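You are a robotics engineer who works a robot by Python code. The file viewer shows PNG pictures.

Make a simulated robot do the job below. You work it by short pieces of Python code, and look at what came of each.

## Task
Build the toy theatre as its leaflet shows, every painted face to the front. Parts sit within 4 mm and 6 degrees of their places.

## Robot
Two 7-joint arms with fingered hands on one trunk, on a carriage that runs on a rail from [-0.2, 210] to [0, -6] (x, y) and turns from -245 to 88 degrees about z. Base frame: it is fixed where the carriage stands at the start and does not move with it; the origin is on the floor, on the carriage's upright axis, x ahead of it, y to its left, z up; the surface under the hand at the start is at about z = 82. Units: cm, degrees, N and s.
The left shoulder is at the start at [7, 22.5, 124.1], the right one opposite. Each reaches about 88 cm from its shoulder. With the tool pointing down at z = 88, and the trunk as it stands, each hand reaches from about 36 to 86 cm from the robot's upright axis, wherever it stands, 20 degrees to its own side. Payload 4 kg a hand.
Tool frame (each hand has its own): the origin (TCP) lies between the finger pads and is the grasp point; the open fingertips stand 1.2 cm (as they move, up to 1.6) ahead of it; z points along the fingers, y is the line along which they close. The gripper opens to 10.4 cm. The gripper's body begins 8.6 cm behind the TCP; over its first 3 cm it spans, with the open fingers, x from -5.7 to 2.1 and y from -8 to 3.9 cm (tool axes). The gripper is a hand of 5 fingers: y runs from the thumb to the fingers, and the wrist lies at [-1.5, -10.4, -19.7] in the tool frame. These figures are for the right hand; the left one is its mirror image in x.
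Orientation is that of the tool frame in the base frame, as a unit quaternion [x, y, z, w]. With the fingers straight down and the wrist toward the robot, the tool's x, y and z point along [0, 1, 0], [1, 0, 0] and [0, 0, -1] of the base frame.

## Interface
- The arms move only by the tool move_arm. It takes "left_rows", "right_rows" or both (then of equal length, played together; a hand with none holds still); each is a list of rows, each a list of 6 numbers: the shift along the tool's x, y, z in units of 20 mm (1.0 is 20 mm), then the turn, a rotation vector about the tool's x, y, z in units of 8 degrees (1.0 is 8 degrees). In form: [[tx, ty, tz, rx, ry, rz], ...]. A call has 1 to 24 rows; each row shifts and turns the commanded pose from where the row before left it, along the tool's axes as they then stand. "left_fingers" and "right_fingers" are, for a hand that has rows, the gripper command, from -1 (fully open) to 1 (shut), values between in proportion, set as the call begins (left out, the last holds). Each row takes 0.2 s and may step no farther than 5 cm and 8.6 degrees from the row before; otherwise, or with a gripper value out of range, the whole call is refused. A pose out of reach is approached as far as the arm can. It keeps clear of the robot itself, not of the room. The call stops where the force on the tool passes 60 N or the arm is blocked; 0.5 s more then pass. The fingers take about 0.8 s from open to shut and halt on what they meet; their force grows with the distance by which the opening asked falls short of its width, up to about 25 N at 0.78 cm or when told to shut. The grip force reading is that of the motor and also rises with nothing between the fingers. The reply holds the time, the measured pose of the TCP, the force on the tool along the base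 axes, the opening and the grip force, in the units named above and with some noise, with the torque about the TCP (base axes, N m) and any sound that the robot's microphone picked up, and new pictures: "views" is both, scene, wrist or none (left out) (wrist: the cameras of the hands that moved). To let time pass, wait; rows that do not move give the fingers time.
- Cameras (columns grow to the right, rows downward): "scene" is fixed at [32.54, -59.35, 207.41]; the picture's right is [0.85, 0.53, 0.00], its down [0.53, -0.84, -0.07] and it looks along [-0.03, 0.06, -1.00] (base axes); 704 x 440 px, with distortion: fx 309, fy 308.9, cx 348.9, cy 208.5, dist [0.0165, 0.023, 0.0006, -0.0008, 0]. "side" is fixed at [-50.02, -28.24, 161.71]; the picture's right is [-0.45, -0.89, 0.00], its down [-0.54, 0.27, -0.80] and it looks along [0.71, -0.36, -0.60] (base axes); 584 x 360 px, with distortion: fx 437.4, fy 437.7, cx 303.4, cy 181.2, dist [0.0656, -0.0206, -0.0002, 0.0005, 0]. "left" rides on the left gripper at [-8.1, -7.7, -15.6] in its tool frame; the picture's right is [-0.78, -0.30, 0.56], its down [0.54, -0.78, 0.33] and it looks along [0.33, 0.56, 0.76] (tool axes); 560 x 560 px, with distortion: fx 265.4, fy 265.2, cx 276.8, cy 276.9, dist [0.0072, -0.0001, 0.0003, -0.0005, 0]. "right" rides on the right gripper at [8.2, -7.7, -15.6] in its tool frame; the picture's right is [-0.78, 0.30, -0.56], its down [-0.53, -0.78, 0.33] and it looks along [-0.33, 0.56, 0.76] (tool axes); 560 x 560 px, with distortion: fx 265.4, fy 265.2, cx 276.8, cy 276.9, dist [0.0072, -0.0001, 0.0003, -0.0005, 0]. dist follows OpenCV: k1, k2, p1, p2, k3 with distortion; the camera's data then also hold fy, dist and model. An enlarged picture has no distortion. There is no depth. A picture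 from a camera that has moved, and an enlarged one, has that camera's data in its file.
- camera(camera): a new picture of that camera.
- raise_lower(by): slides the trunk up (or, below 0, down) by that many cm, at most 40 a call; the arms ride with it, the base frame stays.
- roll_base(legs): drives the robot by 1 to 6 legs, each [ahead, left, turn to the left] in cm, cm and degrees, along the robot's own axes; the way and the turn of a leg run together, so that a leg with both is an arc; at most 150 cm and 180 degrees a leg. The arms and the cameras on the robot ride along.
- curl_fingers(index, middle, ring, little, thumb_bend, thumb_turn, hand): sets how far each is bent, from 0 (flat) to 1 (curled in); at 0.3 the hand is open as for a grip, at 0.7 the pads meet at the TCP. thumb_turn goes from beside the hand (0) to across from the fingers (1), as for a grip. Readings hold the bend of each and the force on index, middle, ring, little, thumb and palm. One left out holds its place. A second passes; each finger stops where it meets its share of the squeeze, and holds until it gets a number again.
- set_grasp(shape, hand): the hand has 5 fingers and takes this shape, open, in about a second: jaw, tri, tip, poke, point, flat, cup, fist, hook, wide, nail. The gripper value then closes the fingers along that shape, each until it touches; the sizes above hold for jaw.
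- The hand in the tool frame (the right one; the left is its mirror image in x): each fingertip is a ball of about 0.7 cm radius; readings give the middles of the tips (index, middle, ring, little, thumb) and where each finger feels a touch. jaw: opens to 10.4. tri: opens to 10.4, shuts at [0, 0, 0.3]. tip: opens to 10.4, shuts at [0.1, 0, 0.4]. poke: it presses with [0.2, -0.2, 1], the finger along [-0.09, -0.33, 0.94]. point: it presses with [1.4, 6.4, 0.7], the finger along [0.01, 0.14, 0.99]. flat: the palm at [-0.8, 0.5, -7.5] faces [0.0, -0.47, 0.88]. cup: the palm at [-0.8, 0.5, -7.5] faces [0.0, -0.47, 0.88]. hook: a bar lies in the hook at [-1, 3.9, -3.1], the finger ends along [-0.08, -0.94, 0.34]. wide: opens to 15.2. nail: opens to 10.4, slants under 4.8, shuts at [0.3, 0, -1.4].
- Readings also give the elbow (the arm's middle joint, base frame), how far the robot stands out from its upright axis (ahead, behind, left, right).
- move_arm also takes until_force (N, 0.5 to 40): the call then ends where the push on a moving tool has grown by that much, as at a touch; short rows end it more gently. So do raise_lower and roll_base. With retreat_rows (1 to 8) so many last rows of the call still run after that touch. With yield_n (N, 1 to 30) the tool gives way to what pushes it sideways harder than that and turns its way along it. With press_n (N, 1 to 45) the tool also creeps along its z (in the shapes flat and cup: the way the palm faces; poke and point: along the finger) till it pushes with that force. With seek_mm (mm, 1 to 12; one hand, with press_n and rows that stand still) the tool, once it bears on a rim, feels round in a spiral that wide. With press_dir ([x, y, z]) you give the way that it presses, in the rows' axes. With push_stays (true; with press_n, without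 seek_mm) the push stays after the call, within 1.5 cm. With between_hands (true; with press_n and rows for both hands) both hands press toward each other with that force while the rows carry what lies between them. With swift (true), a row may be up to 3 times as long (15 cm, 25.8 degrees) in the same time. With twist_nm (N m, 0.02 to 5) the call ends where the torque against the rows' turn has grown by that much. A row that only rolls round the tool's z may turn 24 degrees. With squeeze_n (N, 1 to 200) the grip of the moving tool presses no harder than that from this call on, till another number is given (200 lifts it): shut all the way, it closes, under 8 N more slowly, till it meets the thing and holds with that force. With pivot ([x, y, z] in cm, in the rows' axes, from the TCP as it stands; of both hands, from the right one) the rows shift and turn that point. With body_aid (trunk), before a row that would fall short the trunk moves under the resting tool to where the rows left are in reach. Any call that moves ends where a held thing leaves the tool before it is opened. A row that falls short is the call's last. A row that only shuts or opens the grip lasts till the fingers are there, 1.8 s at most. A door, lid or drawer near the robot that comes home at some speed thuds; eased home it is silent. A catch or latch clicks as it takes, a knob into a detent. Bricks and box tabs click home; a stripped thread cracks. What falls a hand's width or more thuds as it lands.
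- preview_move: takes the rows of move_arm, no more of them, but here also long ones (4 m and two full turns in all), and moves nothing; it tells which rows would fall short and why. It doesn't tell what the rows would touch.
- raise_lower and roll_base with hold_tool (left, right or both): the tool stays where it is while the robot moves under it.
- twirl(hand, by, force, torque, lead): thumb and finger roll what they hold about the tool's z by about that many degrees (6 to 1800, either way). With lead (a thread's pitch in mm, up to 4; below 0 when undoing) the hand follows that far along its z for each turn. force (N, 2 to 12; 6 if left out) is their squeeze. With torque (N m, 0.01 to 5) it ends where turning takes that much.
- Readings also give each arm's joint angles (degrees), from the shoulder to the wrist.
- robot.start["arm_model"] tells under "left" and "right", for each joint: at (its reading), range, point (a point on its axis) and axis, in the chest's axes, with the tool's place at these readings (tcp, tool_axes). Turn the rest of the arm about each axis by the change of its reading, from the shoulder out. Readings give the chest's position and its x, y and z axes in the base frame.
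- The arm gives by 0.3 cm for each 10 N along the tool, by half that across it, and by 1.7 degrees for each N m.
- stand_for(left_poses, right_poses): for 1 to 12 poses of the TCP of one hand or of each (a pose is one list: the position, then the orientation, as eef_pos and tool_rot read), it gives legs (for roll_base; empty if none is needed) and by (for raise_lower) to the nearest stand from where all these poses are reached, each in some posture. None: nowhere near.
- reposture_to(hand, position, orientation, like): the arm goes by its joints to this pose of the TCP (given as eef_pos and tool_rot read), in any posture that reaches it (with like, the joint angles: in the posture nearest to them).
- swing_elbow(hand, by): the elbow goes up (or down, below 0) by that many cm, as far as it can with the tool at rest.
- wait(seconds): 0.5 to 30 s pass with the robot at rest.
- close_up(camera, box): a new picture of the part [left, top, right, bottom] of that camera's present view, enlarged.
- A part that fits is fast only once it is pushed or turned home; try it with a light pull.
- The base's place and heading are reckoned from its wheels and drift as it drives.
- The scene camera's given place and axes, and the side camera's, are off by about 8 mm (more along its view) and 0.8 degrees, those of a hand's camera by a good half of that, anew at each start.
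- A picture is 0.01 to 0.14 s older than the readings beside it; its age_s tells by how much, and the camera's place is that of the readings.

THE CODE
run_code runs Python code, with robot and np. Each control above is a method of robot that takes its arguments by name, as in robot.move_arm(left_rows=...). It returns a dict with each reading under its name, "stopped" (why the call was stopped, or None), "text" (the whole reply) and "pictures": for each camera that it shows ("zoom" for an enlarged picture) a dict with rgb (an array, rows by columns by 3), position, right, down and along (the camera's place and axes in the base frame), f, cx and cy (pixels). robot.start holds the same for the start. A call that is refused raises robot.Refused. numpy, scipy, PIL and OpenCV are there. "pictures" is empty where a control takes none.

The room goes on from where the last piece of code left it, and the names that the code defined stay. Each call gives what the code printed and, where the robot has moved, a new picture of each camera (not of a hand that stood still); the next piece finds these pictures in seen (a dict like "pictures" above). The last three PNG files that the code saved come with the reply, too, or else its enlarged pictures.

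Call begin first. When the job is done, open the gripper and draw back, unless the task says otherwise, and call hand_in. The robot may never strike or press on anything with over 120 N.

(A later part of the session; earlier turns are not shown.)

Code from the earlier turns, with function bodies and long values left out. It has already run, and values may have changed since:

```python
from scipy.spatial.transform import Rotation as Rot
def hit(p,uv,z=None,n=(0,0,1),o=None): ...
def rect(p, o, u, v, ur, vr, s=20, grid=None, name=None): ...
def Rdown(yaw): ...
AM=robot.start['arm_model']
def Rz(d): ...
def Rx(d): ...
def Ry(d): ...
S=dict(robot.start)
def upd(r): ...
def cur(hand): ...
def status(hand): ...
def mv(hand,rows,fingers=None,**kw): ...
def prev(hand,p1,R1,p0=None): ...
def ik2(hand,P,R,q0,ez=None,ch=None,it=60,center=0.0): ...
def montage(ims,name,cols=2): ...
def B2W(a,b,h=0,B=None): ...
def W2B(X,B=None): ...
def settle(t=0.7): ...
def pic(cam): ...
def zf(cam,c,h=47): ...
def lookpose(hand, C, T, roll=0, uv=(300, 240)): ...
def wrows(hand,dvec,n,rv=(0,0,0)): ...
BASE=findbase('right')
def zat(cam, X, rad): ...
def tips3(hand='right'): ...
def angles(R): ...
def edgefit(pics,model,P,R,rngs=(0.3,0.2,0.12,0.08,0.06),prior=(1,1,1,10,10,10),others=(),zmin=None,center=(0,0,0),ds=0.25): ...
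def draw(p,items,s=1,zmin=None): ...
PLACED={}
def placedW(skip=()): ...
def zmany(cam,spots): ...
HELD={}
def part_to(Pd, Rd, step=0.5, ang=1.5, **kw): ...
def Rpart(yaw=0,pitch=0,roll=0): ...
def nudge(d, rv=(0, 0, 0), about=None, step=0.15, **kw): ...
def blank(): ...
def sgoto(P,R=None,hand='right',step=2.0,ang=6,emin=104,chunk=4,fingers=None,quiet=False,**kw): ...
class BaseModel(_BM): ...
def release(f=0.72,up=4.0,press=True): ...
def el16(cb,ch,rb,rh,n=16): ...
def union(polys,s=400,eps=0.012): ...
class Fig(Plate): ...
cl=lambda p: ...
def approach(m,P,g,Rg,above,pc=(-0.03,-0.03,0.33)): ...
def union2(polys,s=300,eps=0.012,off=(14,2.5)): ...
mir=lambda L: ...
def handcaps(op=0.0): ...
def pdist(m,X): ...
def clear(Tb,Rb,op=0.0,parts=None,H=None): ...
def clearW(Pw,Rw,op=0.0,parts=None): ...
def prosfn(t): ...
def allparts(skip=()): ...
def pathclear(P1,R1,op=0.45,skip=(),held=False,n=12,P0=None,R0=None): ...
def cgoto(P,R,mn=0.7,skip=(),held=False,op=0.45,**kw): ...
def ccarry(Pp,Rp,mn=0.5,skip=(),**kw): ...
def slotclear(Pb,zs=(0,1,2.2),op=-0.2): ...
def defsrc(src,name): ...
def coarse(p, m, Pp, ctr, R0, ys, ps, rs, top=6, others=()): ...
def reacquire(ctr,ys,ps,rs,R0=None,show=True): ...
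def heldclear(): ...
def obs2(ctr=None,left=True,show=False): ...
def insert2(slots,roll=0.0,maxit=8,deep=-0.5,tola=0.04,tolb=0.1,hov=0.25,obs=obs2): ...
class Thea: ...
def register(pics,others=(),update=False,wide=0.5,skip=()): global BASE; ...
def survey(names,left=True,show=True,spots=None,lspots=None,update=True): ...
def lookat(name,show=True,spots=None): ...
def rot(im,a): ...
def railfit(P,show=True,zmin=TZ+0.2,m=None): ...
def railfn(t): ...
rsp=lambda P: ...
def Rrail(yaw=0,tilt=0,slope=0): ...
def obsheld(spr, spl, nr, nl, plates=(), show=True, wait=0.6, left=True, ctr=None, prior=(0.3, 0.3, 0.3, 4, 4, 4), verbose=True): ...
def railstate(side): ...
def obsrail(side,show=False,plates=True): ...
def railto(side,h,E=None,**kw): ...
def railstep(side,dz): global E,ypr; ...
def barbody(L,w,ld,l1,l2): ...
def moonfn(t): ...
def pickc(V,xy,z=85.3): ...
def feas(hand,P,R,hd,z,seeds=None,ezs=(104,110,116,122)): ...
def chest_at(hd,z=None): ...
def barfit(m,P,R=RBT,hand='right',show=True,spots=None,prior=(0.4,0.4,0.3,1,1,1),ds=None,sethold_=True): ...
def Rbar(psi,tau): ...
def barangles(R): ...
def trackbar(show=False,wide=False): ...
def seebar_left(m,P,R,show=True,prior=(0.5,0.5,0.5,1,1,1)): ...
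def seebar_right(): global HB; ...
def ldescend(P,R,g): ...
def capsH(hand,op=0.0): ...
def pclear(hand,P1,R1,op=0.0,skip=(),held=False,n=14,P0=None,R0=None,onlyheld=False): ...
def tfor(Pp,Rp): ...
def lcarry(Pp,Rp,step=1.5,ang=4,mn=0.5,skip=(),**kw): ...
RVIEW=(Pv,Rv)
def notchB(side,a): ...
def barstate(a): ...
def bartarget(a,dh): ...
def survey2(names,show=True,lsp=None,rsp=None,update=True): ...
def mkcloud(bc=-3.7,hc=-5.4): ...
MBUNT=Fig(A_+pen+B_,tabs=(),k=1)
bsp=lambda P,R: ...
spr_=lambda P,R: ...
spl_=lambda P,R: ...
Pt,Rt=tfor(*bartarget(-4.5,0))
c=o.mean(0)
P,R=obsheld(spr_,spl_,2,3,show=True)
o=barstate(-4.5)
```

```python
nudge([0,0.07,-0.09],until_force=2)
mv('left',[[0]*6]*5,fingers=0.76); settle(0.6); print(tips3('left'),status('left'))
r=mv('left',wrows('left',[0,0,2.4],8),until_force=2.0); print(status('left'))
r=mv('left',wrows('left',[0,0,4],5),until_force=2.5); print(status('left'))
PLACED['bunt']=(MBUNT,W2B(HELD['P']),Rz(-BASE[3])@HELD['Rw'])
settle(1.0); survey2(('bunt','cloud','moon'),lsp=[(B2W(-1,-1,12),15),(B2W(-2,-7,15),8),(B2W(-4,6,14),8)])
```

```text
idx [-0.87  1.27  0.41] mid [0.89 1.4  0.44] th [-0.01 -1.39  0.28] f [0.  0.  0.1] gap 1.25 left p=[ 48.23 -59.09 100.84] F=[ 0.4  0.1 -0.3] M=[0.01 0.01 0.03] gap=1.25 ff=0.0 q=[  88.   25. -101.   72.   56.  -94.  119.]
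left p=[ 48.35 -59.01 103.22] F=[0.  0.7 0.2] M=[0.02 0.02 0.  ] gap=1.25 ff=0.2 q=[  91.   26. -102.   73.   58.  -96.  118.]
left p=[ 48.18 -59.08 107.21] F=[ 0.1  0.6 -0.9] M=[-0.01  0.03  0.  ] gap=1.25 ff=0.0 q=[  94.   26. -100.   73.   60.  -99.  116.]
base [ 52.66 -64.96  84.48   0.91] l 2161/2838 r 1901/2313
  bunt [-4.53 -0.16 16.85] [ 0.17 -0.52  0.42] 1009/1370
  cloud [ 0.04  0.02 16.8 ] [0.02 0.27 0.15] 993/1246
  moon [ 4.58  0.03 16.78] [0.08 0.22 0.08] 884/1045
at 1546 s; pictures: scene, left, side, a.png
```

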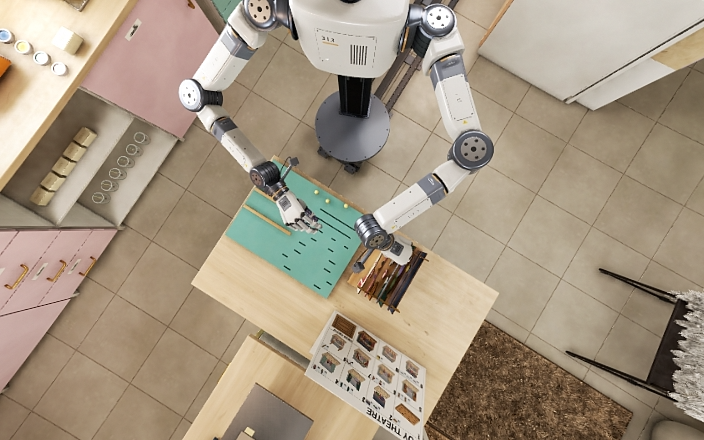

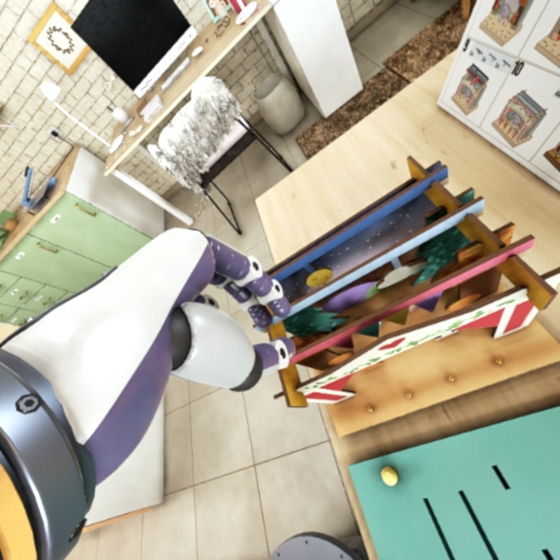

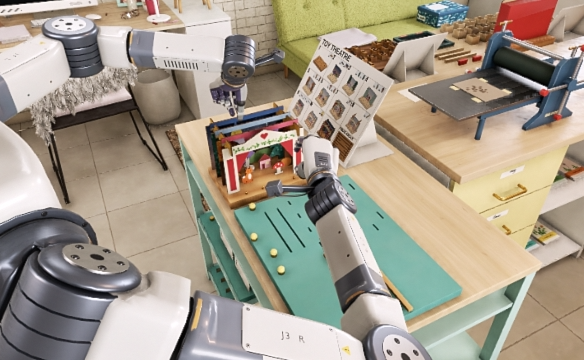

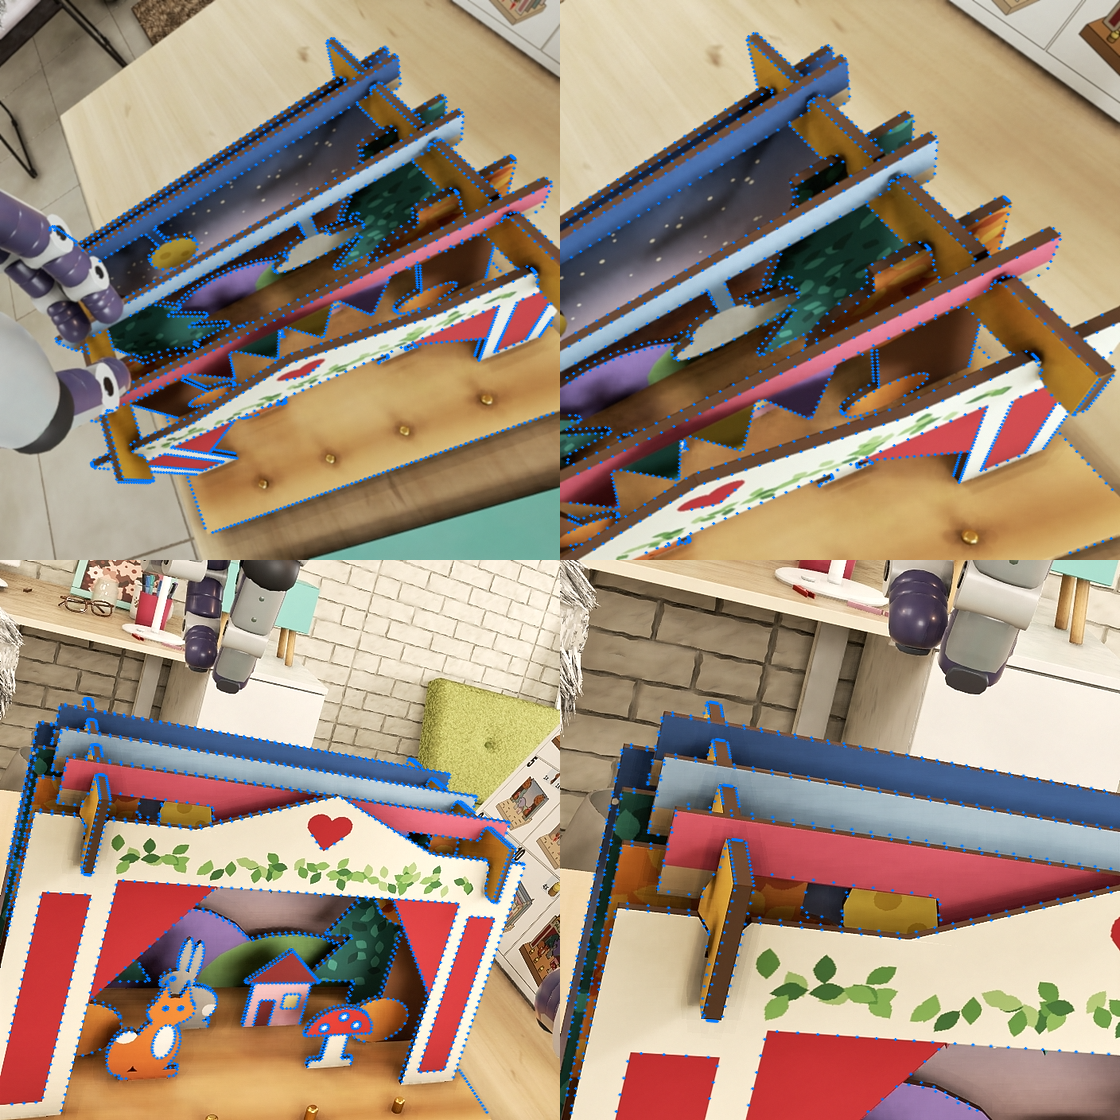

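```python
pl=zmany('left',[(B2W(-2,-2,13),14),(B2W(-4.5,-9,16),5),(B2W(-4.5,2,14),7)]); pl,il=register(pl,update=True,skip=('bunt',))
pr=zmany('right',[(B2W(-3,0,12),14),(B2W(-4.5,9,16),4),(B2W(-4.5,-9,16),4)]); pr,ir=register(pr,skip=('bunt',))
for d in ([0,0,0],[0,0.1,0],[0,-0.1,0],[0,-0.15,0.05]):
    P,R,info=edgefit(pl+pr,MBUNT,B2W(-4.5+d[0],d[1],16.8+d[2]),Rpart(),rngs=(0.15,0.1,0.07,0.06),prior=(0.2,0.2,0.2,1,3,1),others=placedW(('bunt',)))
    print(W2B(P),angles(R),info['inl'],info['ntot'])
montage([draw(p,[(MBUNT,P,R,(0,255,0))]) for p in (pl[1],pl[2],pr[1],pr[2])],'a.png')
```

```text
[-4.52 -0.14 16.81] [ 0.06 -0.4   0.11] 1147 1282
[-4.52  0.06 16.81] [0.09 0.35 0.12] 785 1271
[-4.52 -0.14 16.81] [ 0.06 -0.4   0.11] 1147 1282
[-4.52 -0.14 16.81] [ 0.06 -0.41  0.11] 1144 1282
at 1546 s; pictures: a.png
```

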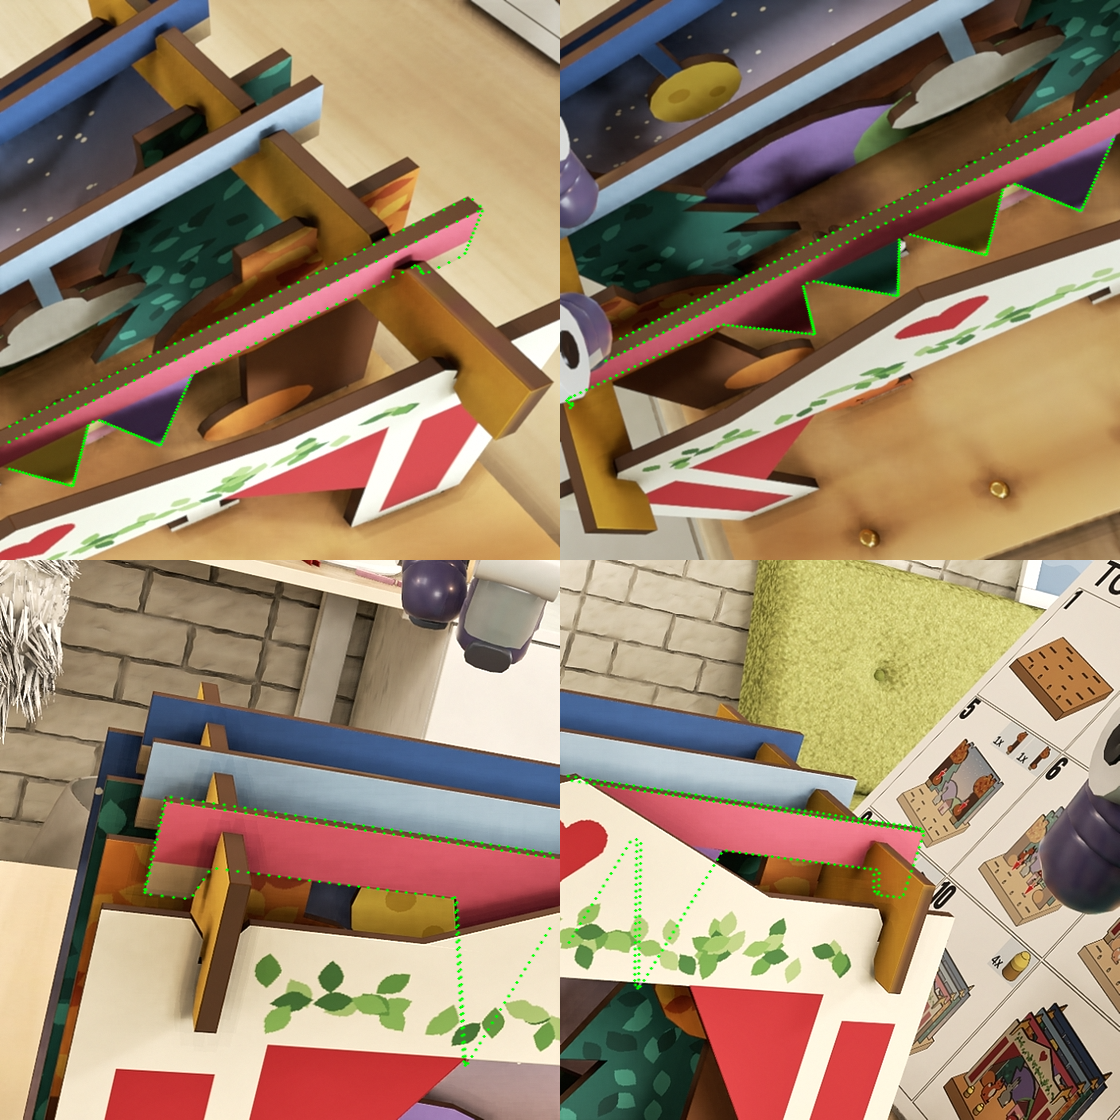

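```python
PLACED['bunt']=(MBUNT,W2B(P),Rz(-BASE[3])@R)
pz=zat('left',np.array([36.5,-56.5,85.2]),2.5); 
pz2=zat('right',np.array([36.5,-56.5,85.2]),2.5)
pz3=zat('right',B2W(-9.15,2.5,0.4),2.5)
pz4=zf('left',(530,95),50)
montage([pz['rgb'],pz2['rgb'],pz3['rgb'],pz4['rgb']],'a.png')
```

```text
at 1546 s; pictures: a.png
```

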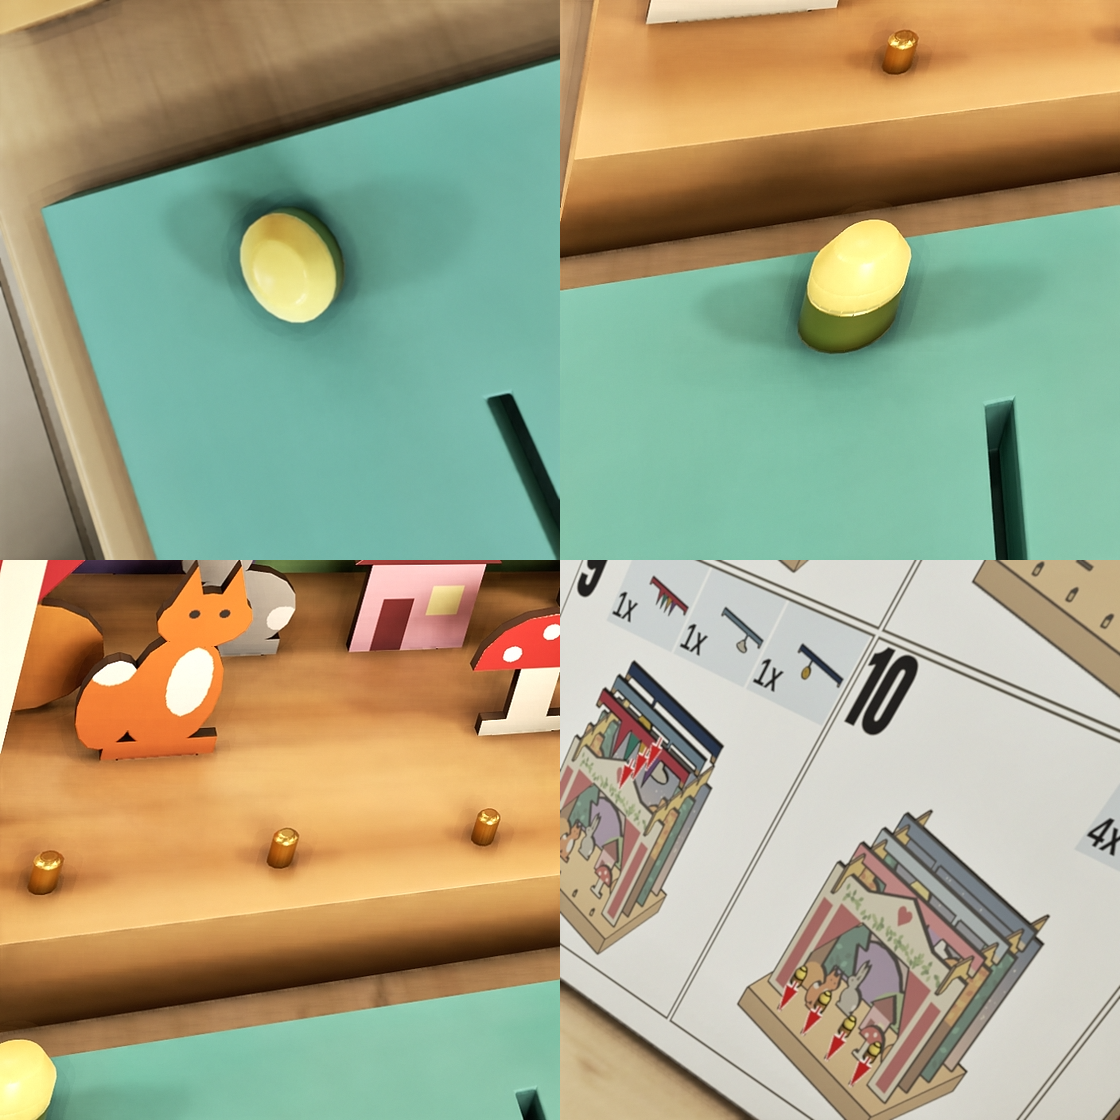

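```python
RF=lambda yaw,th:Rdown(yaw)@Ry(th)
Pr,Rr_=cur('right'); print(prev('right',np.array([8,-76,106]),Rr_)[:40])
sgoto([8,-76,106],Rr_,emin=100)
q=np.array(S['left_joint angles'],float)
for Pk,Rk in (([36,-58,108],Rdown(-20)@Rx(6)),([33,-58,104],RF(-60,15)),([33,-58,98],RF(-89,35)),([36.5,-56.5,85.5],RF(-89,35)),(B2W(-9.15,-7.5,1.2),RF(-89,35)),(B2W(-9.15,7.5,1.2),RF(-89,35)),([13,-54,85.5],RF(-89,35)),([13,-54,85.5],RF(-110,35))):
    q,e,el=ik2('left',np.array(Pk,float),Rk,q,ez=112); print(np.round(Pk,1),np.round(q),round(e,2),np.round(el))
```

```text
every row is in reach
right fingertips a
right p=[  8.15 -76.   105.82] F=[-0.1 -0.2  0.4] M=[-0.02 -0.02 -0.01] gap=2.68 ff=0.1 q=[ 68.  55. -88.  79.  21.  27.  72.] elbow [-34.97, -49.63, 120.48] err 0.23 0.1
[ 36 -58 108] [  59.   11.  -41.   88.   13. -115.   77.] 3.83 [ 40. -29. 112.]
[ 33 -58 104] [  59.   18.  -57.   96.   18. -107.   50.] 0.0 [ 43. -27. 112.]
[ 33 -58  98] [ 58.  23. -73.  99.  13. -91.  32.] 0.0 [ 45. -25. 112.]
[ 36.5 -56.5  85.5] [ 59.  27. -92.  89.  10. -74.  48.] 0.0 [ 46. -23. 112.]
[ 43.6 -72.6  85.7] [ 60.   2. -67.  31.  10. -45.  19.] 0.0 [ 34. -32. 112.]
[ 43.4 -57.6  85.7] [ 57.  32. -85.  85.  11. -66.  40.] 0.0 [ 48. -21. 112.]
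[ 13.  -54.   85.5] [  62.   -4. -106.   84.   18.  -94.   66.] 0.0 [ 31. -33. 112.]
[ 13.  -54.   85.5] [  62.    5. -107.   94.   10.  -81.   54.] 0.0 [ 36. -31. 112.]
at 1550 s; pictures: scene, right, side
```

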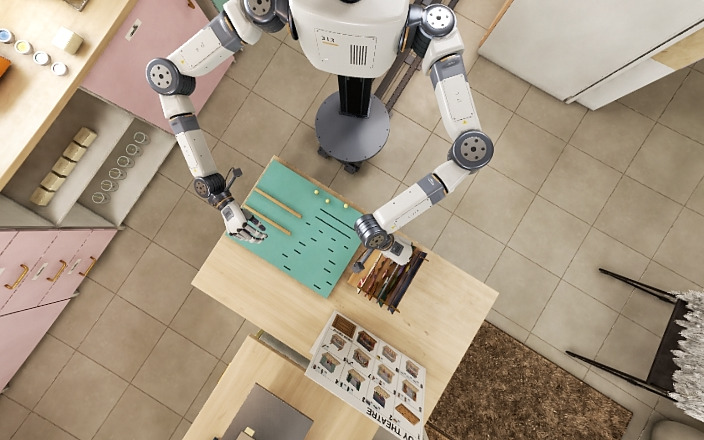

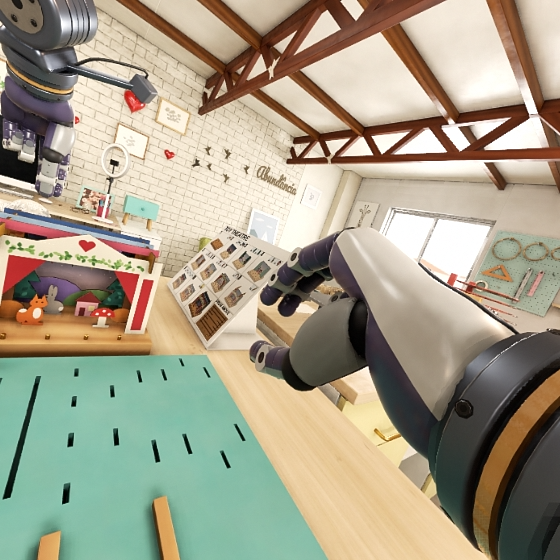

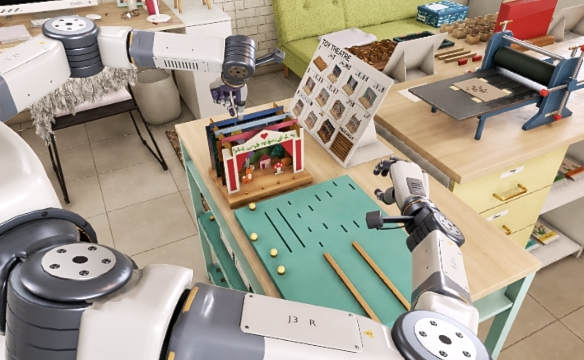

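```python
for Pk,Rk in (([38,-58,108.5],Rdown(-20)@Rx(8)),([32,-58,105],RF(-60,15)),([31,-58,97],RF(-89,35))):
    print(pclear('left',np.array(Pk,float),Rk,op=0.5),prev('left',np.array(Pk,float),Rk)[:25]); sgoto(Pk,Rk,hand='left',chunk=8)
upd(robot.set_grasp(shape='tip',hand='left')); print(np.array(S['left_fingertips']),S['left_bend'],S['left_finger_gap'])
for f in (0.3,0.5,0.6,0.7):
    mv('left',[[0]*6]*4,fingers=f); print(f,np.array(S['left_fingertips']).tolist(),S['left_finger_gap'])
```

```text
((4.88, 'bunt', 3), np.float64(0.08)) every row is in reach
lef
left p=[ 37.96 -58.01 108.45] F=[ 0.3  0.1 -0.5] M=[0.01 0.   0.01] gap=1.25 ff=0.0 q=[ 94.  28. -94.  86.  66. -96. 104.] elbow [48.2, -26.96, 130.5] err 0.06 0.2
((7.94, 'railL', 3), np.float64(0.0)) every row is in reach
lef
left p=[ 31.98 -58.   105.08] F=[-0.1 -0.1 -1. ] M=[ 0.01 -0.02 -0.01] gap=1.25 ff=0.1 q=[  94.   23. -101.   96.   54.  -88.   79.] elbow [46.41, -29.02, 129.9] err 0.08 0.2
((10.96, 'railL', 3), np.float64(0.23)) every row is in reach
lef
left p=[ 31.07 -57.99  96.93] F=[-0.3  0.5  0.6] M=[-0.01  0.01  0.02] gap=1.25 ff=0.1 q=[  89.   18. -114.   98.   36.  -79.   63.] elbow [44.65, -30.5, 127.22] err 0.10 0.3
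[[-0.07  5.87  0.32]
 [ 0.86 -0.45 -4.36]
 [ 2.48 -0.73 -5.5 ]
 [ 3.69 -0.84 -6.18]
 [-0.05 -5.85  0.28]] [0.31, 0.91, 0.95, 0.97, 0.33, 0.98] 9.9
0.3 [[-0.02, 2.56, 0.42], [0.93, -0.41, -4.65], [2.48, -0.73, -5.5], [3.69, -0.84, -6.18], [0.02, -2.59, 0.32]] 3.76
0.5 [[-0.03, 2.0, 0.43], [0.93, -0.41, -4.65], [2.48, -0.73, -5.5], [3.69, -0.84, -6.18], [0.1, -1.99, 0.28]] 2.54
0.6 [[0.0, 1.68, 0.41], [0.93, -0.41, -4.65], [2.48, -0.73, -5.5], [3.62, -0.81, -6.25], [-0.02, -1.8, 0.35]] 1.76
0.7 [[-0.11, 1.51, 0.43], [0.93, -0.41, -4.65], [2.48, -0.73, -5.5], [3.62, -0.81, -6.25], [0.02, -1.68, 0.29]] 1.5
at 1562 s; pictures: scene, left, side
```

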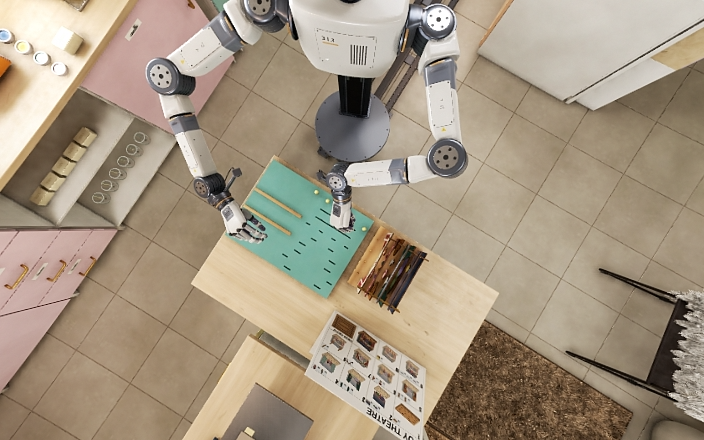

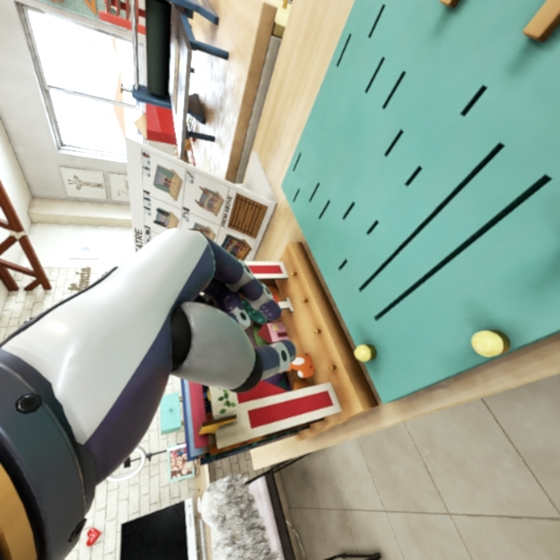

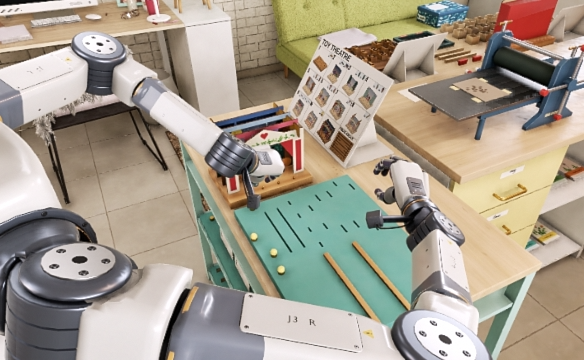

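```python
pa=zat('left',np.array([26,-53,85.2]),2.2); pb=zat('left',np.array([36.5,-56.5,85.2]),2.2); pc_=zat('left',B2W(-9.15,7.5,0.4),2); pd_=zat('right',np.array([36.5,-56.5,85.2]),2.2)
montage([p['rgb'] for p in (pa,pb,pc_,pd_)],'a.png')
```

```text
at 1562 s; pictures: a.png
```

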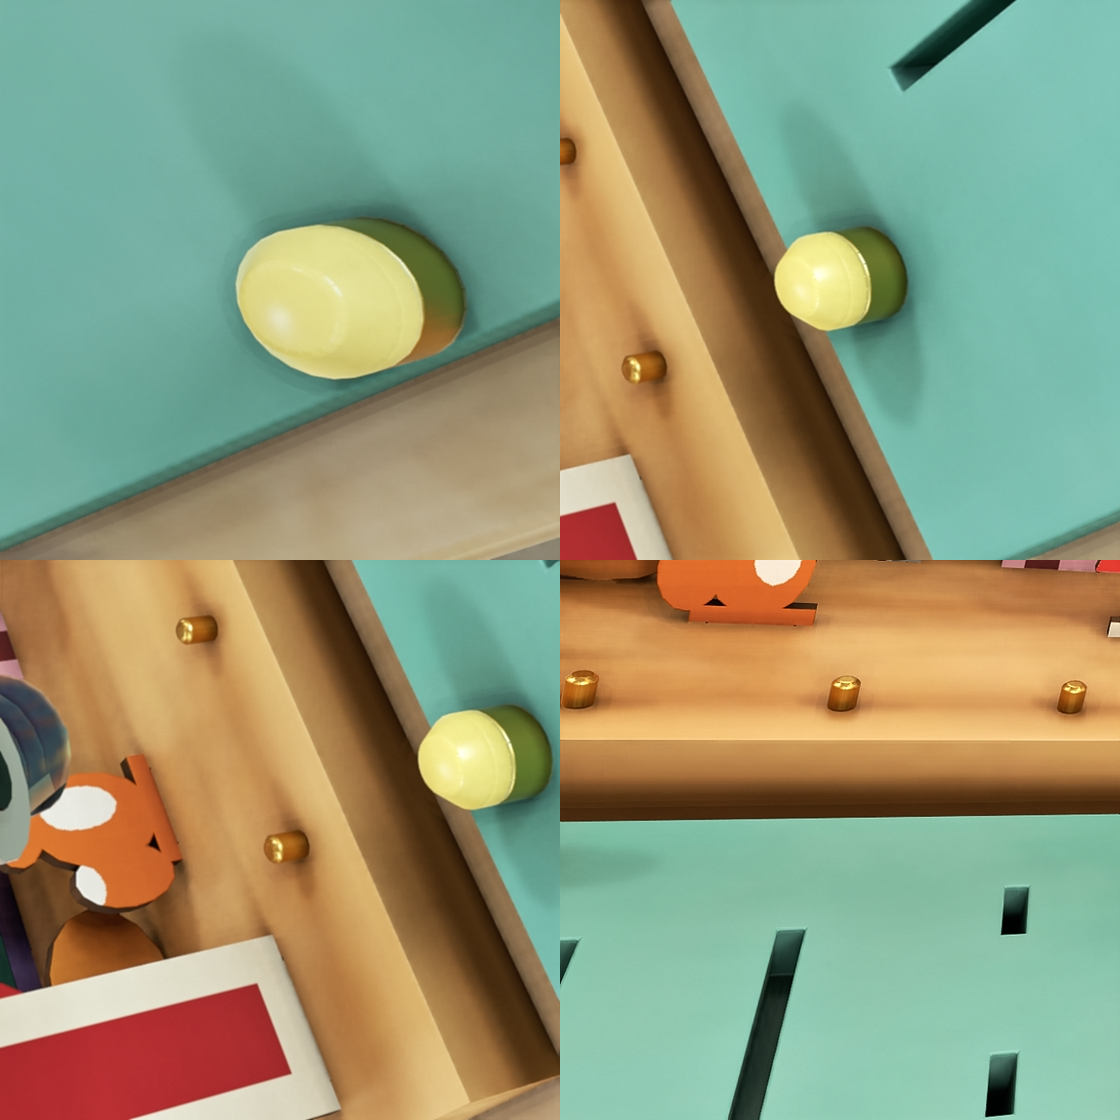

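```python
class Rev:
    def __init__(s,prof,marks=(),bottom=True):
        s.prof=np.array(prof,float); s.marks=marks; s.bottom=bottom; r=s.prof[:,0].max(); s.t=2*r
        s.poly=np.array([(x,h) for x,h in prof]+[(-x,h) for x,h in prof[::-1] if x>0])
    def samples(s,c,ds=0.25):
        pr=s.prof; n=len(pr); X=[];T=[]; ds=0.08
        nrm=[(0,-1)]+[(pr[i+1,1]-pr[i,1],pr[i,0]-pr[i+1,0]) for i in range(n-1)]+[(0,1)]
        face=lambda k,ph,r,h:(nrm[k][0]*((c[0]*np.cos(ph)+c[1]*np.sin(ph))-r)+nrm[k][1]*(c[2]-h))>0
        for i,(r,h) in enumerate(pr):
            if r<0.05 or (i==0 and not s.bottom): continue
            ph=np.arange(0,2*np.pi,ds/r); a,b=face(i,ph,r,h),face(i+1,ph,r,h); ok=(a|b) if i in s.marks else (a!=b)
            for t in ph[ok]: X.append([r*np.cos(t),r*np.sin(t),h]); T.append([-np.sin(t),np.cos(t),0])
        rho=np.hypot(c[0],c[1]); p0=np.arctan2(c[1],c[0])
        for i in range(n-1):
            nr,nz=nrm[i+1]
            if abs(nr)<1e-6: continue
            cs=(pr[i,0]-nz/nr*(c[2]-pr[i,1]))/rho
            if abs(cs)>=1: continue
            L=np.linalg.norm(pr[i+1]-pr[i]); k=max(1,int(L/ds))
            for t in (p0+np.arccos(cs),p0-np.arccos(cs)):
                e=np.array([np.cos(t),np.sin(t),0]); A=pr[i,0]*e+[0,0,pr[i,1]]; B=pr[i+1,0]*e+[0,0,pr[i+1,1]]
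                for u in (np.arange(k)+0.5)/k: X.append(A+u*(B-A)); T.append((B-A)/L)
        return np.array(X).reshape(-1,3),np.array(T).reshape(-1,3)
def sideview(p,P,s=120,w=1.6,hr=(-0.8,2.8)):
    d=P-p['position']; d[2]=0; d/=np.linalg.norm(d); u=np.cross(d,[0,0,1.])
    return rect(p,P,u,[0,0,-1],(-w,w),(-hr[1],-hr[0]),s=s,grid=0.5)
p=pic('left')
c1=hit(p,(365,353),85.2); c2=hit(p,(490,343),85.2); print(c1,c2)
sgoto([c1[0]-1.5,c1[1],90],RF(-89,35),hand='left',chunk=8,fingers=0.45)
pb=zat('left',c1,2.2); im=sideview(pb,np.r_[c1[:2],84.3],s=170)
montage([pb['rgb'],im],'a.png'); print(pb['position'],S['left_elbow'])
```

```text
[ 36.54 -56.53  85.2 ] [ 25.53 -52.57  85.2 ]
left p=[ 35.11 -56.54  89.92] F=[-0.1 -0.3 -0.1] M=[-0.01 -0.01 -0.02] gap=2.51 ff=0.1 q=[  82.   22. -118.   95.   27.  -73.   65.] elbow [46.17, -28.54, 123.21] err 0.11 0.3
[ 19.02 -48.96  97.99] [46.17, -28.54, 123.21]
at 1563 s; pictures: scene, left, side, a.png
```

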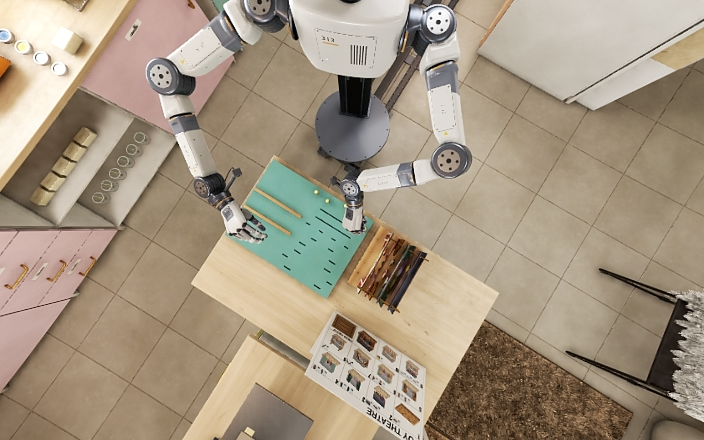

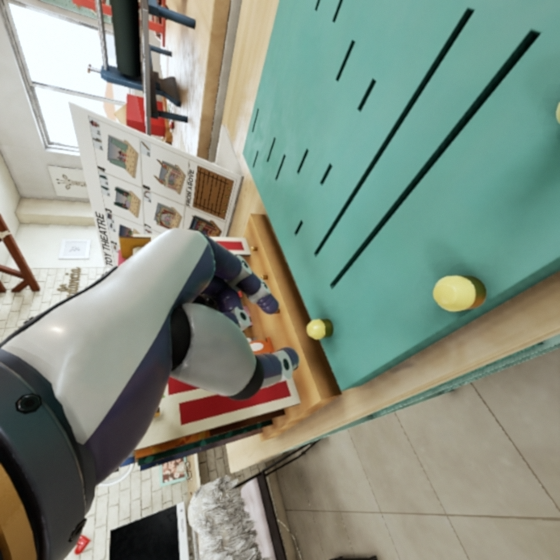

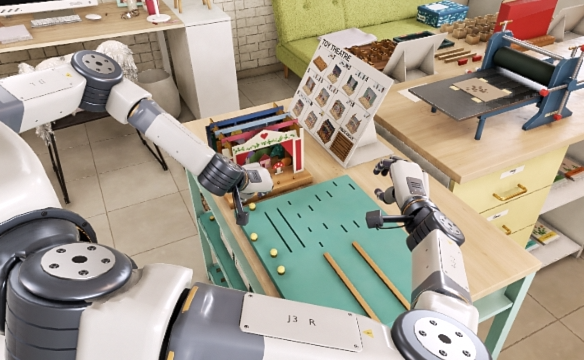

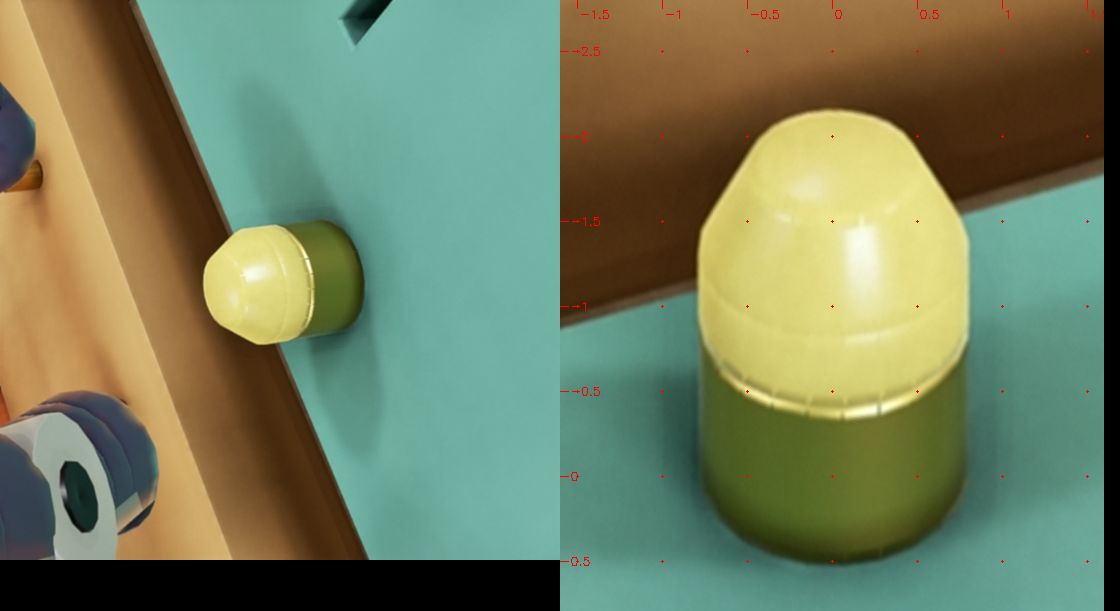

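```python
MCAP=Rev([(0.8,0),(0.8,0.9),(0.8,1.3),(0.5,1.8)],marks=(1,))
MPEG=Rev([(0.27,0),(0.27,0.7),(0.18,0.8)])
q0=np.array(S['right_joint angles'],float); Pc,Rc=cur('right'); rg=np.array(AM['right']['range'])
T=np.array([42,-64,85.]); cands=[]
for C in ([18,-80,99],[14,-78,100],[22,-82,99],[16,-74,100]):
  for uv in ((150,200),(200,200),(120,280),(200,130),(150,330)):
    for roll in range(-90,91,15):
        Pt,Rt=lookpose('right',np.array(C,float),T,roll,uv)
        ang=np.degrees(Rot.from_matrix(Rc.T@Rt).magnitude())
        Q,Rr,I=handcaps(0); X=Pt+Q@Rt.T
        if ang>70 or (X[:,2]-Rr).min()<89: continue
        q,e,el=ik2('right',Pt,Rt,q0,ez=117,it=40)
        if e<0.05:
            m=min(np.min(q-rg[:,0]),np.min(rg[:,1]-q),abs(q[5])-5,q[3]-15); cands.append((m,ang,C,uv,roll,Pt,Rt,q,el,(X[:,1]+Rr).max(),(X[:,2]-Rr).min(),(X[:,0]+Rr).max()))
cands.sort(key=lambda t:0.3*t[1]-t[0])
for c in cands[:12]: print(round(c[0]),round(c[1]),c[2],c[3],c[4],np.round(c[5]),np.round(c[6][:,2],2),np.round(c[7]),np.round(c[8]),np.round(c[9:],1))
```

```text
at 1563 s; pictures: none, as the robot has not moved
```

```python
cands=[]
for C in ([18,-80,102],[14,-78,102],[10,-76,102],[16,-74,104]):
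  for uv in ((150,200),(200,200),(120,280),(200,130),(150,330),(100,400),(230,430),(60,200)):
    for roll in range(-180,180,20):
        Pt,Rt=lookpose('right',np.array(C,float),T,roll,uv)
        ang=np.degrees(Rot.from_matrix(Rc.T@Rt).magnitude())
        Q,Rr,I=handcaps(0); X=Pt+Q@Rt.T
        if ang>100 or (X[:,2]-Rr).min()<89: continue
        q,e,el=ik2('right',Pt,Rt,q0,ez=117,it=40)
        if e<0.5:
            m=min(np.min(q-rg[:,0]),np.min(rg[:,1]-q),abs(q[5])-5,q[3]-15); cands.append((m,ang,C,uv,roll,Pt,Rt,q,el,(X[:,1]+Rr).max(),(X[:,2]-Rr).min(),(X[:,0]+Rr).max()))
cands.sort(key=lambda t:0.3*t[1]-t[0]); print(len(cands))
for c in cands[:12]: print(round(c[0]),round(c[1]),c[2],c[3],c[4],np.round(c[5]),np.round(c[6][:,2],2),np.round(c[7]),np.round(c[8]),np.round(c[9:],1))
print(pic('right')['position'])
```

```text
0
[ -6.09 -63.74 112.62]
at 1563 s; pictures: none, as the robot has not moved
```

```python
cands=[]
for C in ([6,-70,103],[2,-72,103],[8,-66,103],[4,-68,100],[0,-70,101]):
  for uv in ((150,200),(200,200),(120,280),(200,130),(150,330),(60,200)):
    for roll in range(-90,91,15):
        Pt,Rt=lookpose('right',np.array(C,float),T,roll,uv)
        ang=np.degrees(Rot.from_matrix(Rc.T@Rt).magnitude())
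        Q,Rr,I=handcaps(0); X=Pt+Q@Rt.T
        if ang>70 or (X[:,2]-Rr).min()<89: continue
        q,e,el=ik2('right',Pt,Rt,q0,ez=117,it=40)
        if e<0.1:
            m=min(np.min(q-rg[:,0]),np.min(rg[:,1]-q),abs(q[5])-5,q[3]-15); cands.append((m,ang,C,uv,roll,Pt,Rt,q,el,(X[:,1]+Rr).max(),(X[:,2]-Rr).min(),(X[:,0]+Rr).max()))
cands.sort(key=lambda t:0.3*t[1]-t[0]); print(len(cands))
for c in cands[:14]: print(round(c[0]),round(c[1]),c[2],c[3],c[4],np.round(c[5]),np.round(c[6][:,2],2),np.round(c[7]),np.round(c[8]),np.round(c[9:],1))
```

```text
93
29 16 [8, -66, 103] (120, 280) 0 [ 23. -75.  95.] [ 0.67  0.04 -0.74] [  70.   23. -103.   44.   19.   38.   72.] [-17. -53. 117.] [-63.5  93.1  24.5]
28 15 [8, -66, 103] (120, 280) 15 [ 21. -75.  92.] [ 0.67  0.13 -0.73] [  70.   25. -108.   47.   27.   33.   80.] [-18. -53. 117.] [-63.5  90.9  23.2]
28 15 [4, -68, 100] (60, 200) -15 [ 16. -80.  91.] [ 0.61 -0.07 -0.79] [  70.   27. -110.   43.   31.   34.   65.] [-19. -53. 117.] [-65.3  89.1  18. ]
29 22 [4, -68, 100] (60, 200) -30 [ 18. -80.  94.] [ 0.64 -0.2  -0.74] [  70.   28. -104.   44.   26.   37.   53.] [-20. -53. 117.] [-65.3  92.3  19.3]
36 49 [4, -68, 100] (60, 200) -60 [ 20. -79. 100.] [ 0.73 -0.39 -0.56] [ 68.  30. -91.  51.  15.  41.  31.] [-21. -53. 117.] [-65.4  98.   21.7]
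31 35 [4, -68, 100] (60, 200) -45 [ 19. -80.  97.] [ 0.69 -0.31 -0.66] [ 69.  29. -97.  46.  20.  39.  42.] [-20. -53. 117.] [-65.3  95.6  20.6]
29 27 [8, -66, 103] (120, 280) -15 [ 24. -75.  97.] [ 0.68 -0.05 -0.73] [ 70.  23. -96.  44.   9.  42.  65.] [-17. -53. 117.] [-63.6  95.4  25.8]
40 69 [8, -66, 103] (120, 280) -60 [ 27. -71. 103.] [ 0.77 -0.25 -0.59] [ 69.  25. -81.  55. -20.  48.  43.] [-18. -53. 117.] [-64.  101.   28.5]
27 25 [8, -66, 103] (150, 330) 60 [ 23. -73.  93.] [ 0.79  0.25 -0.56] [  71.   22. -120.   46.   52.   42.   80.] [-16. -53. 117.] [-63.6  91.3  24.4]
39 64 [0, -70, 101] (60, 200) -75 [ 17. -78. 104.] [ 0.81 -0.41 -0.43] [ 67.  35. -83.  54.   3.  51.  25.] [-24. -53. 117.] [-67.6  98.9  18.6]
24 17 [8, -66, 103] (150, 330) 45 [ 24. -73.  95.] [ 0.77  0.21 -0.6 ] [  72.   19. -118.   39.   44.   48.   75.] [-15. -53. 117.] [-63.7  93.   25.4]
38 63 [4, -68, 100] (60, 200) -75 [ 21. -77. 103.] [ 0.79 -0.44 -0.44] [ 68.  32. -87.  57.   9.  43.  20.] [-23. -53. 117.] [-65.6  97.9  22.4]
31 40 [8, -66, 103] (120, 280) -30 [ 25. -74.  99.] [ 0.71 -0.13 -0.7 ] [ 69.  23. -90.  46.  -2.  45.  58.] [-17. -53. 117.] [-63.7  97.7  27. ]
35 55 [8, -66, 103] (120, 280) -45 [ 26. -73. 101.] [ 0.73 -0.19 -0.65] [ 69.  24. -84.  50. -12.  47.  50.] [-17. -53. 117.] [-63.8  99.7  27.9]
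at 1563 s; pictures: none, as the robot has not moved
```

```python
RV2=lookpose('right',np.array([4,-69,101.]),T,-30,(90,230)); print(RV2[0],prev('right',*RV2)[:30])
sgoto(*RV2,emin=104)
settle(0.5)
def views(X,rad=2.2,reg=True,others=()):
    pl=zmany('left',[(B2W(-8,0,4),13),(X,rad)]); pr=zmany('right',[(B2W(-6,0,7),14),(X,rad)])
    pl,il=register(pl,list(others),update=True); pr,ir=register(pr,list(others))
    print('reg l %d/%d r %d/%d'%(il['inl'],il['ntot'],ir['inl'],ir['ntot']),BASE,il['tilt'],ir['tilt'])
    return pl,pr
pl,pr=views(c1)
I3=np.eye(3)
for pics in ([pl[1]],[pr[1]],[pl[1],pr[1]]):
    best=None
    for d in ([0,0,0],[0,.25,0],[0,-.25,0],[0,0,.2],[0,0,-.2]):
        o=edgefit(pics,MCAP,np.r_[c1[:2],84.3]+d,I3,rngs=(0.3,0.2,0.1,0.06,0.05),prior=(0.5,0.5,0.5 if len(pics)>1 else 0.02,0.3,0.3,0.01),center=(0,0,0.9))
        if best is None or o[2]['inl']>best[2]['inl']: best=o
    P,R,info=best; print(P,W2B(P),info)
montage([draw(p,[(Thea(),BASE[:3],Rz(BASE[3]),(0,120,255)),(MCAP,P,R,(255,0,0))]) for p in pl+pr],'a.png')
```

```text
[ 19.47 -79.32  96.09] every row is in reach
right fi
right p=[ 19.52 -79.42  96.06] F=[-0.4  0.2 -0.5] M=[0.   0.06 0.02] gap=2.68 ff=0.2 q=[ 68.  23. -93.  34.   7.  49.  61.] elbow [-16.92, -53.04, 115.49] err 0.11 0.5
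reg l 232/351 r 1236/1598 [ 52.65 -64.74  84.46   1.19] [-0.05  0.11  0.28] [-0.26 -0.11 -0.1 ]
[ 36.61 -56.55  84.3 ] [-15.86   8.52  -0.17] {'n': 130, 'ntot': 130, 'inl': 126, 'rms': 0.012, 'sd': array([0.03, 0.01, 0.02, 0.29, 0.29, 0.01])}
[ 37.05 -56.44  84.1 ] [-15.42   8.62  -0.36] {'n': 51, 'ntot': 51, 'inl': 51, 'rms': 0.008, 'sd': array([0.05, 0.02, 0.02, 0.29, 0.3 , 0.01])}
[ 36.67 -56.57  84.26] [-15.81   8.5   -0.2 ] {'n': 180, 'ntot': 180, 'inl': 173, 'rms': 0.011, 'sd': array([0.01, 0.01, 0.01, 0.28, 0.29, 0.01])}
at 1566 s; pictures: scene, right, side, a.png
```

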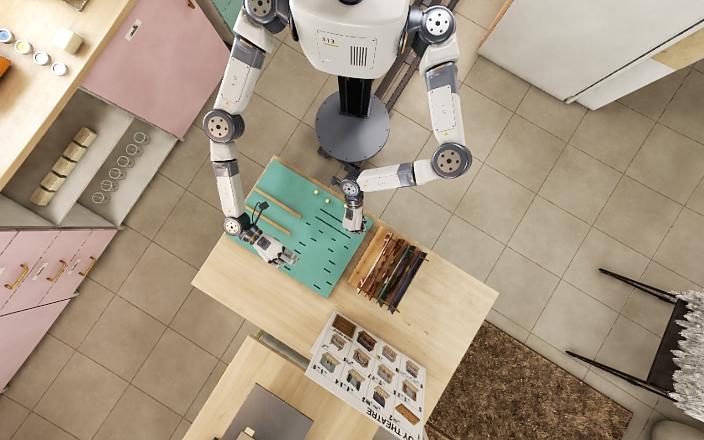

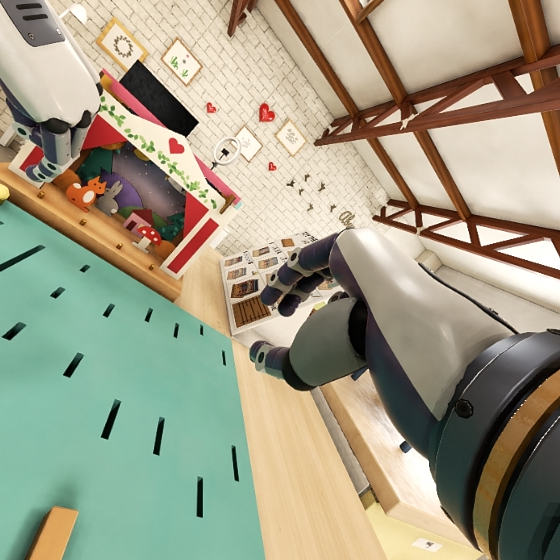

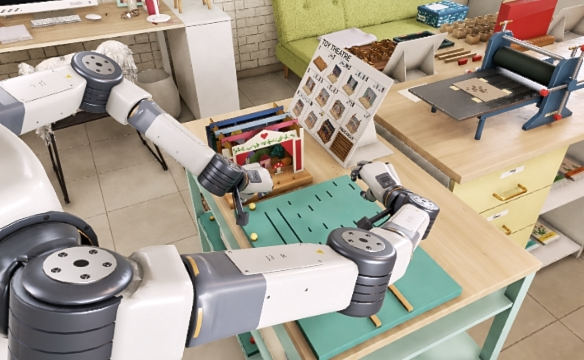

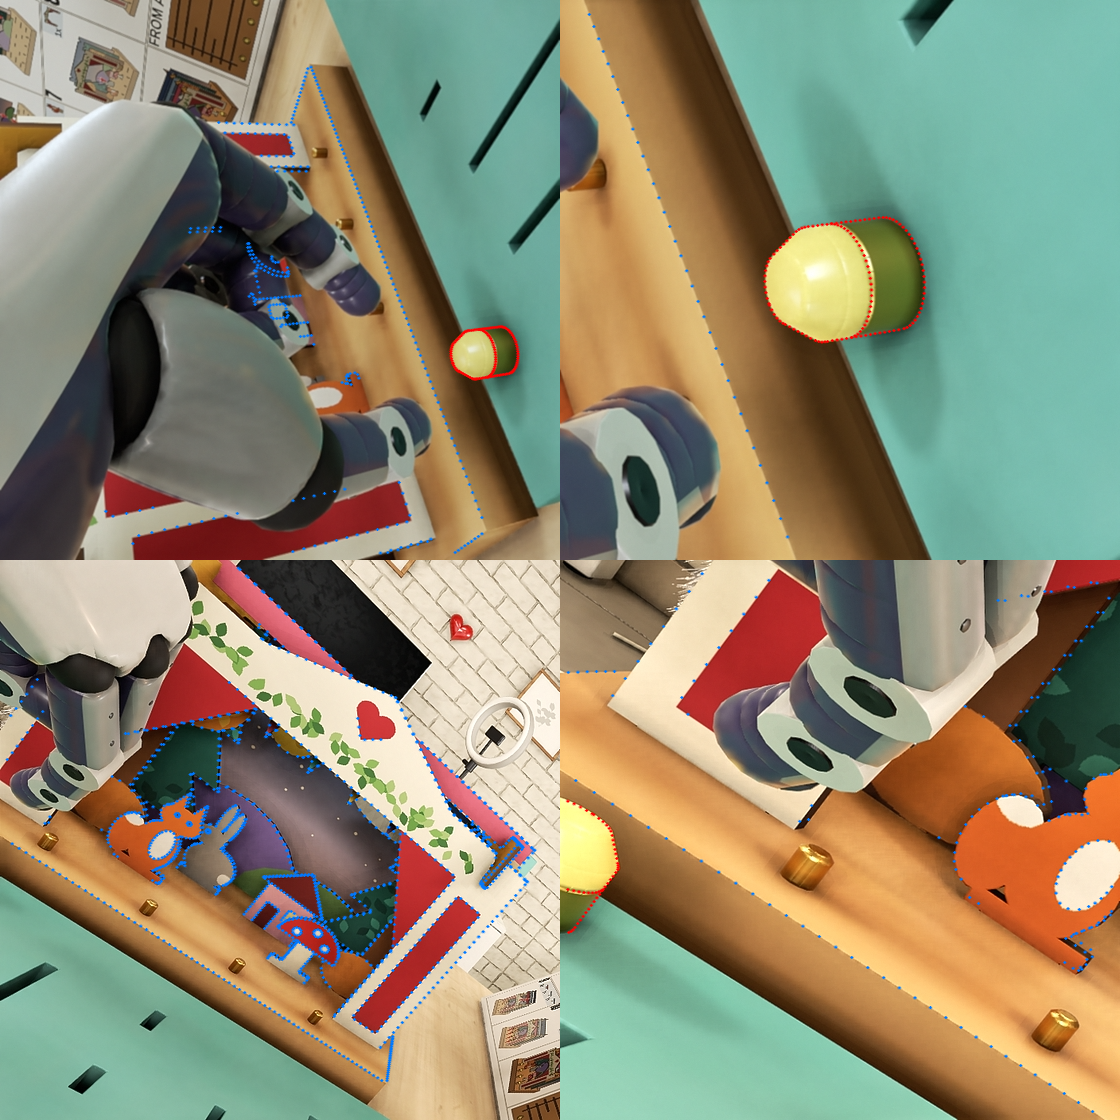

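```python
CAP1=P.copy()
pr=zmany('right',[(B2W(-6,0,7),14)]+[(B2W(-9.15,b,0.4),1.5) for b in (7.5,2.5,-2.5,-7.5)]); pr,ir=register(pr)
ims=[]
for p,b in zip(pr[1:],(7.5,2.5,-2.5,-7.5)):
    ims.append(sideview(p,B2W(-9.15,b,0),s=200,w=0.9,hr=(-0.5,1.3)))
montage(ims,'a.png',cols=4)
for p,b in zip(pr[1:],(7.5,2.5,-2.5,-7.5)): d=B2W(-9.15,b,0)-p['position']; print(b,-d[2]/np.hypot(d[0],d[1]))
```

```text
7.5 0.4024697574590621
2.5 0.4121784704267508
-2.5 0.4160591687247072
-7.5 0.4136026958197425
at 1566 s; pictures: a.png
```

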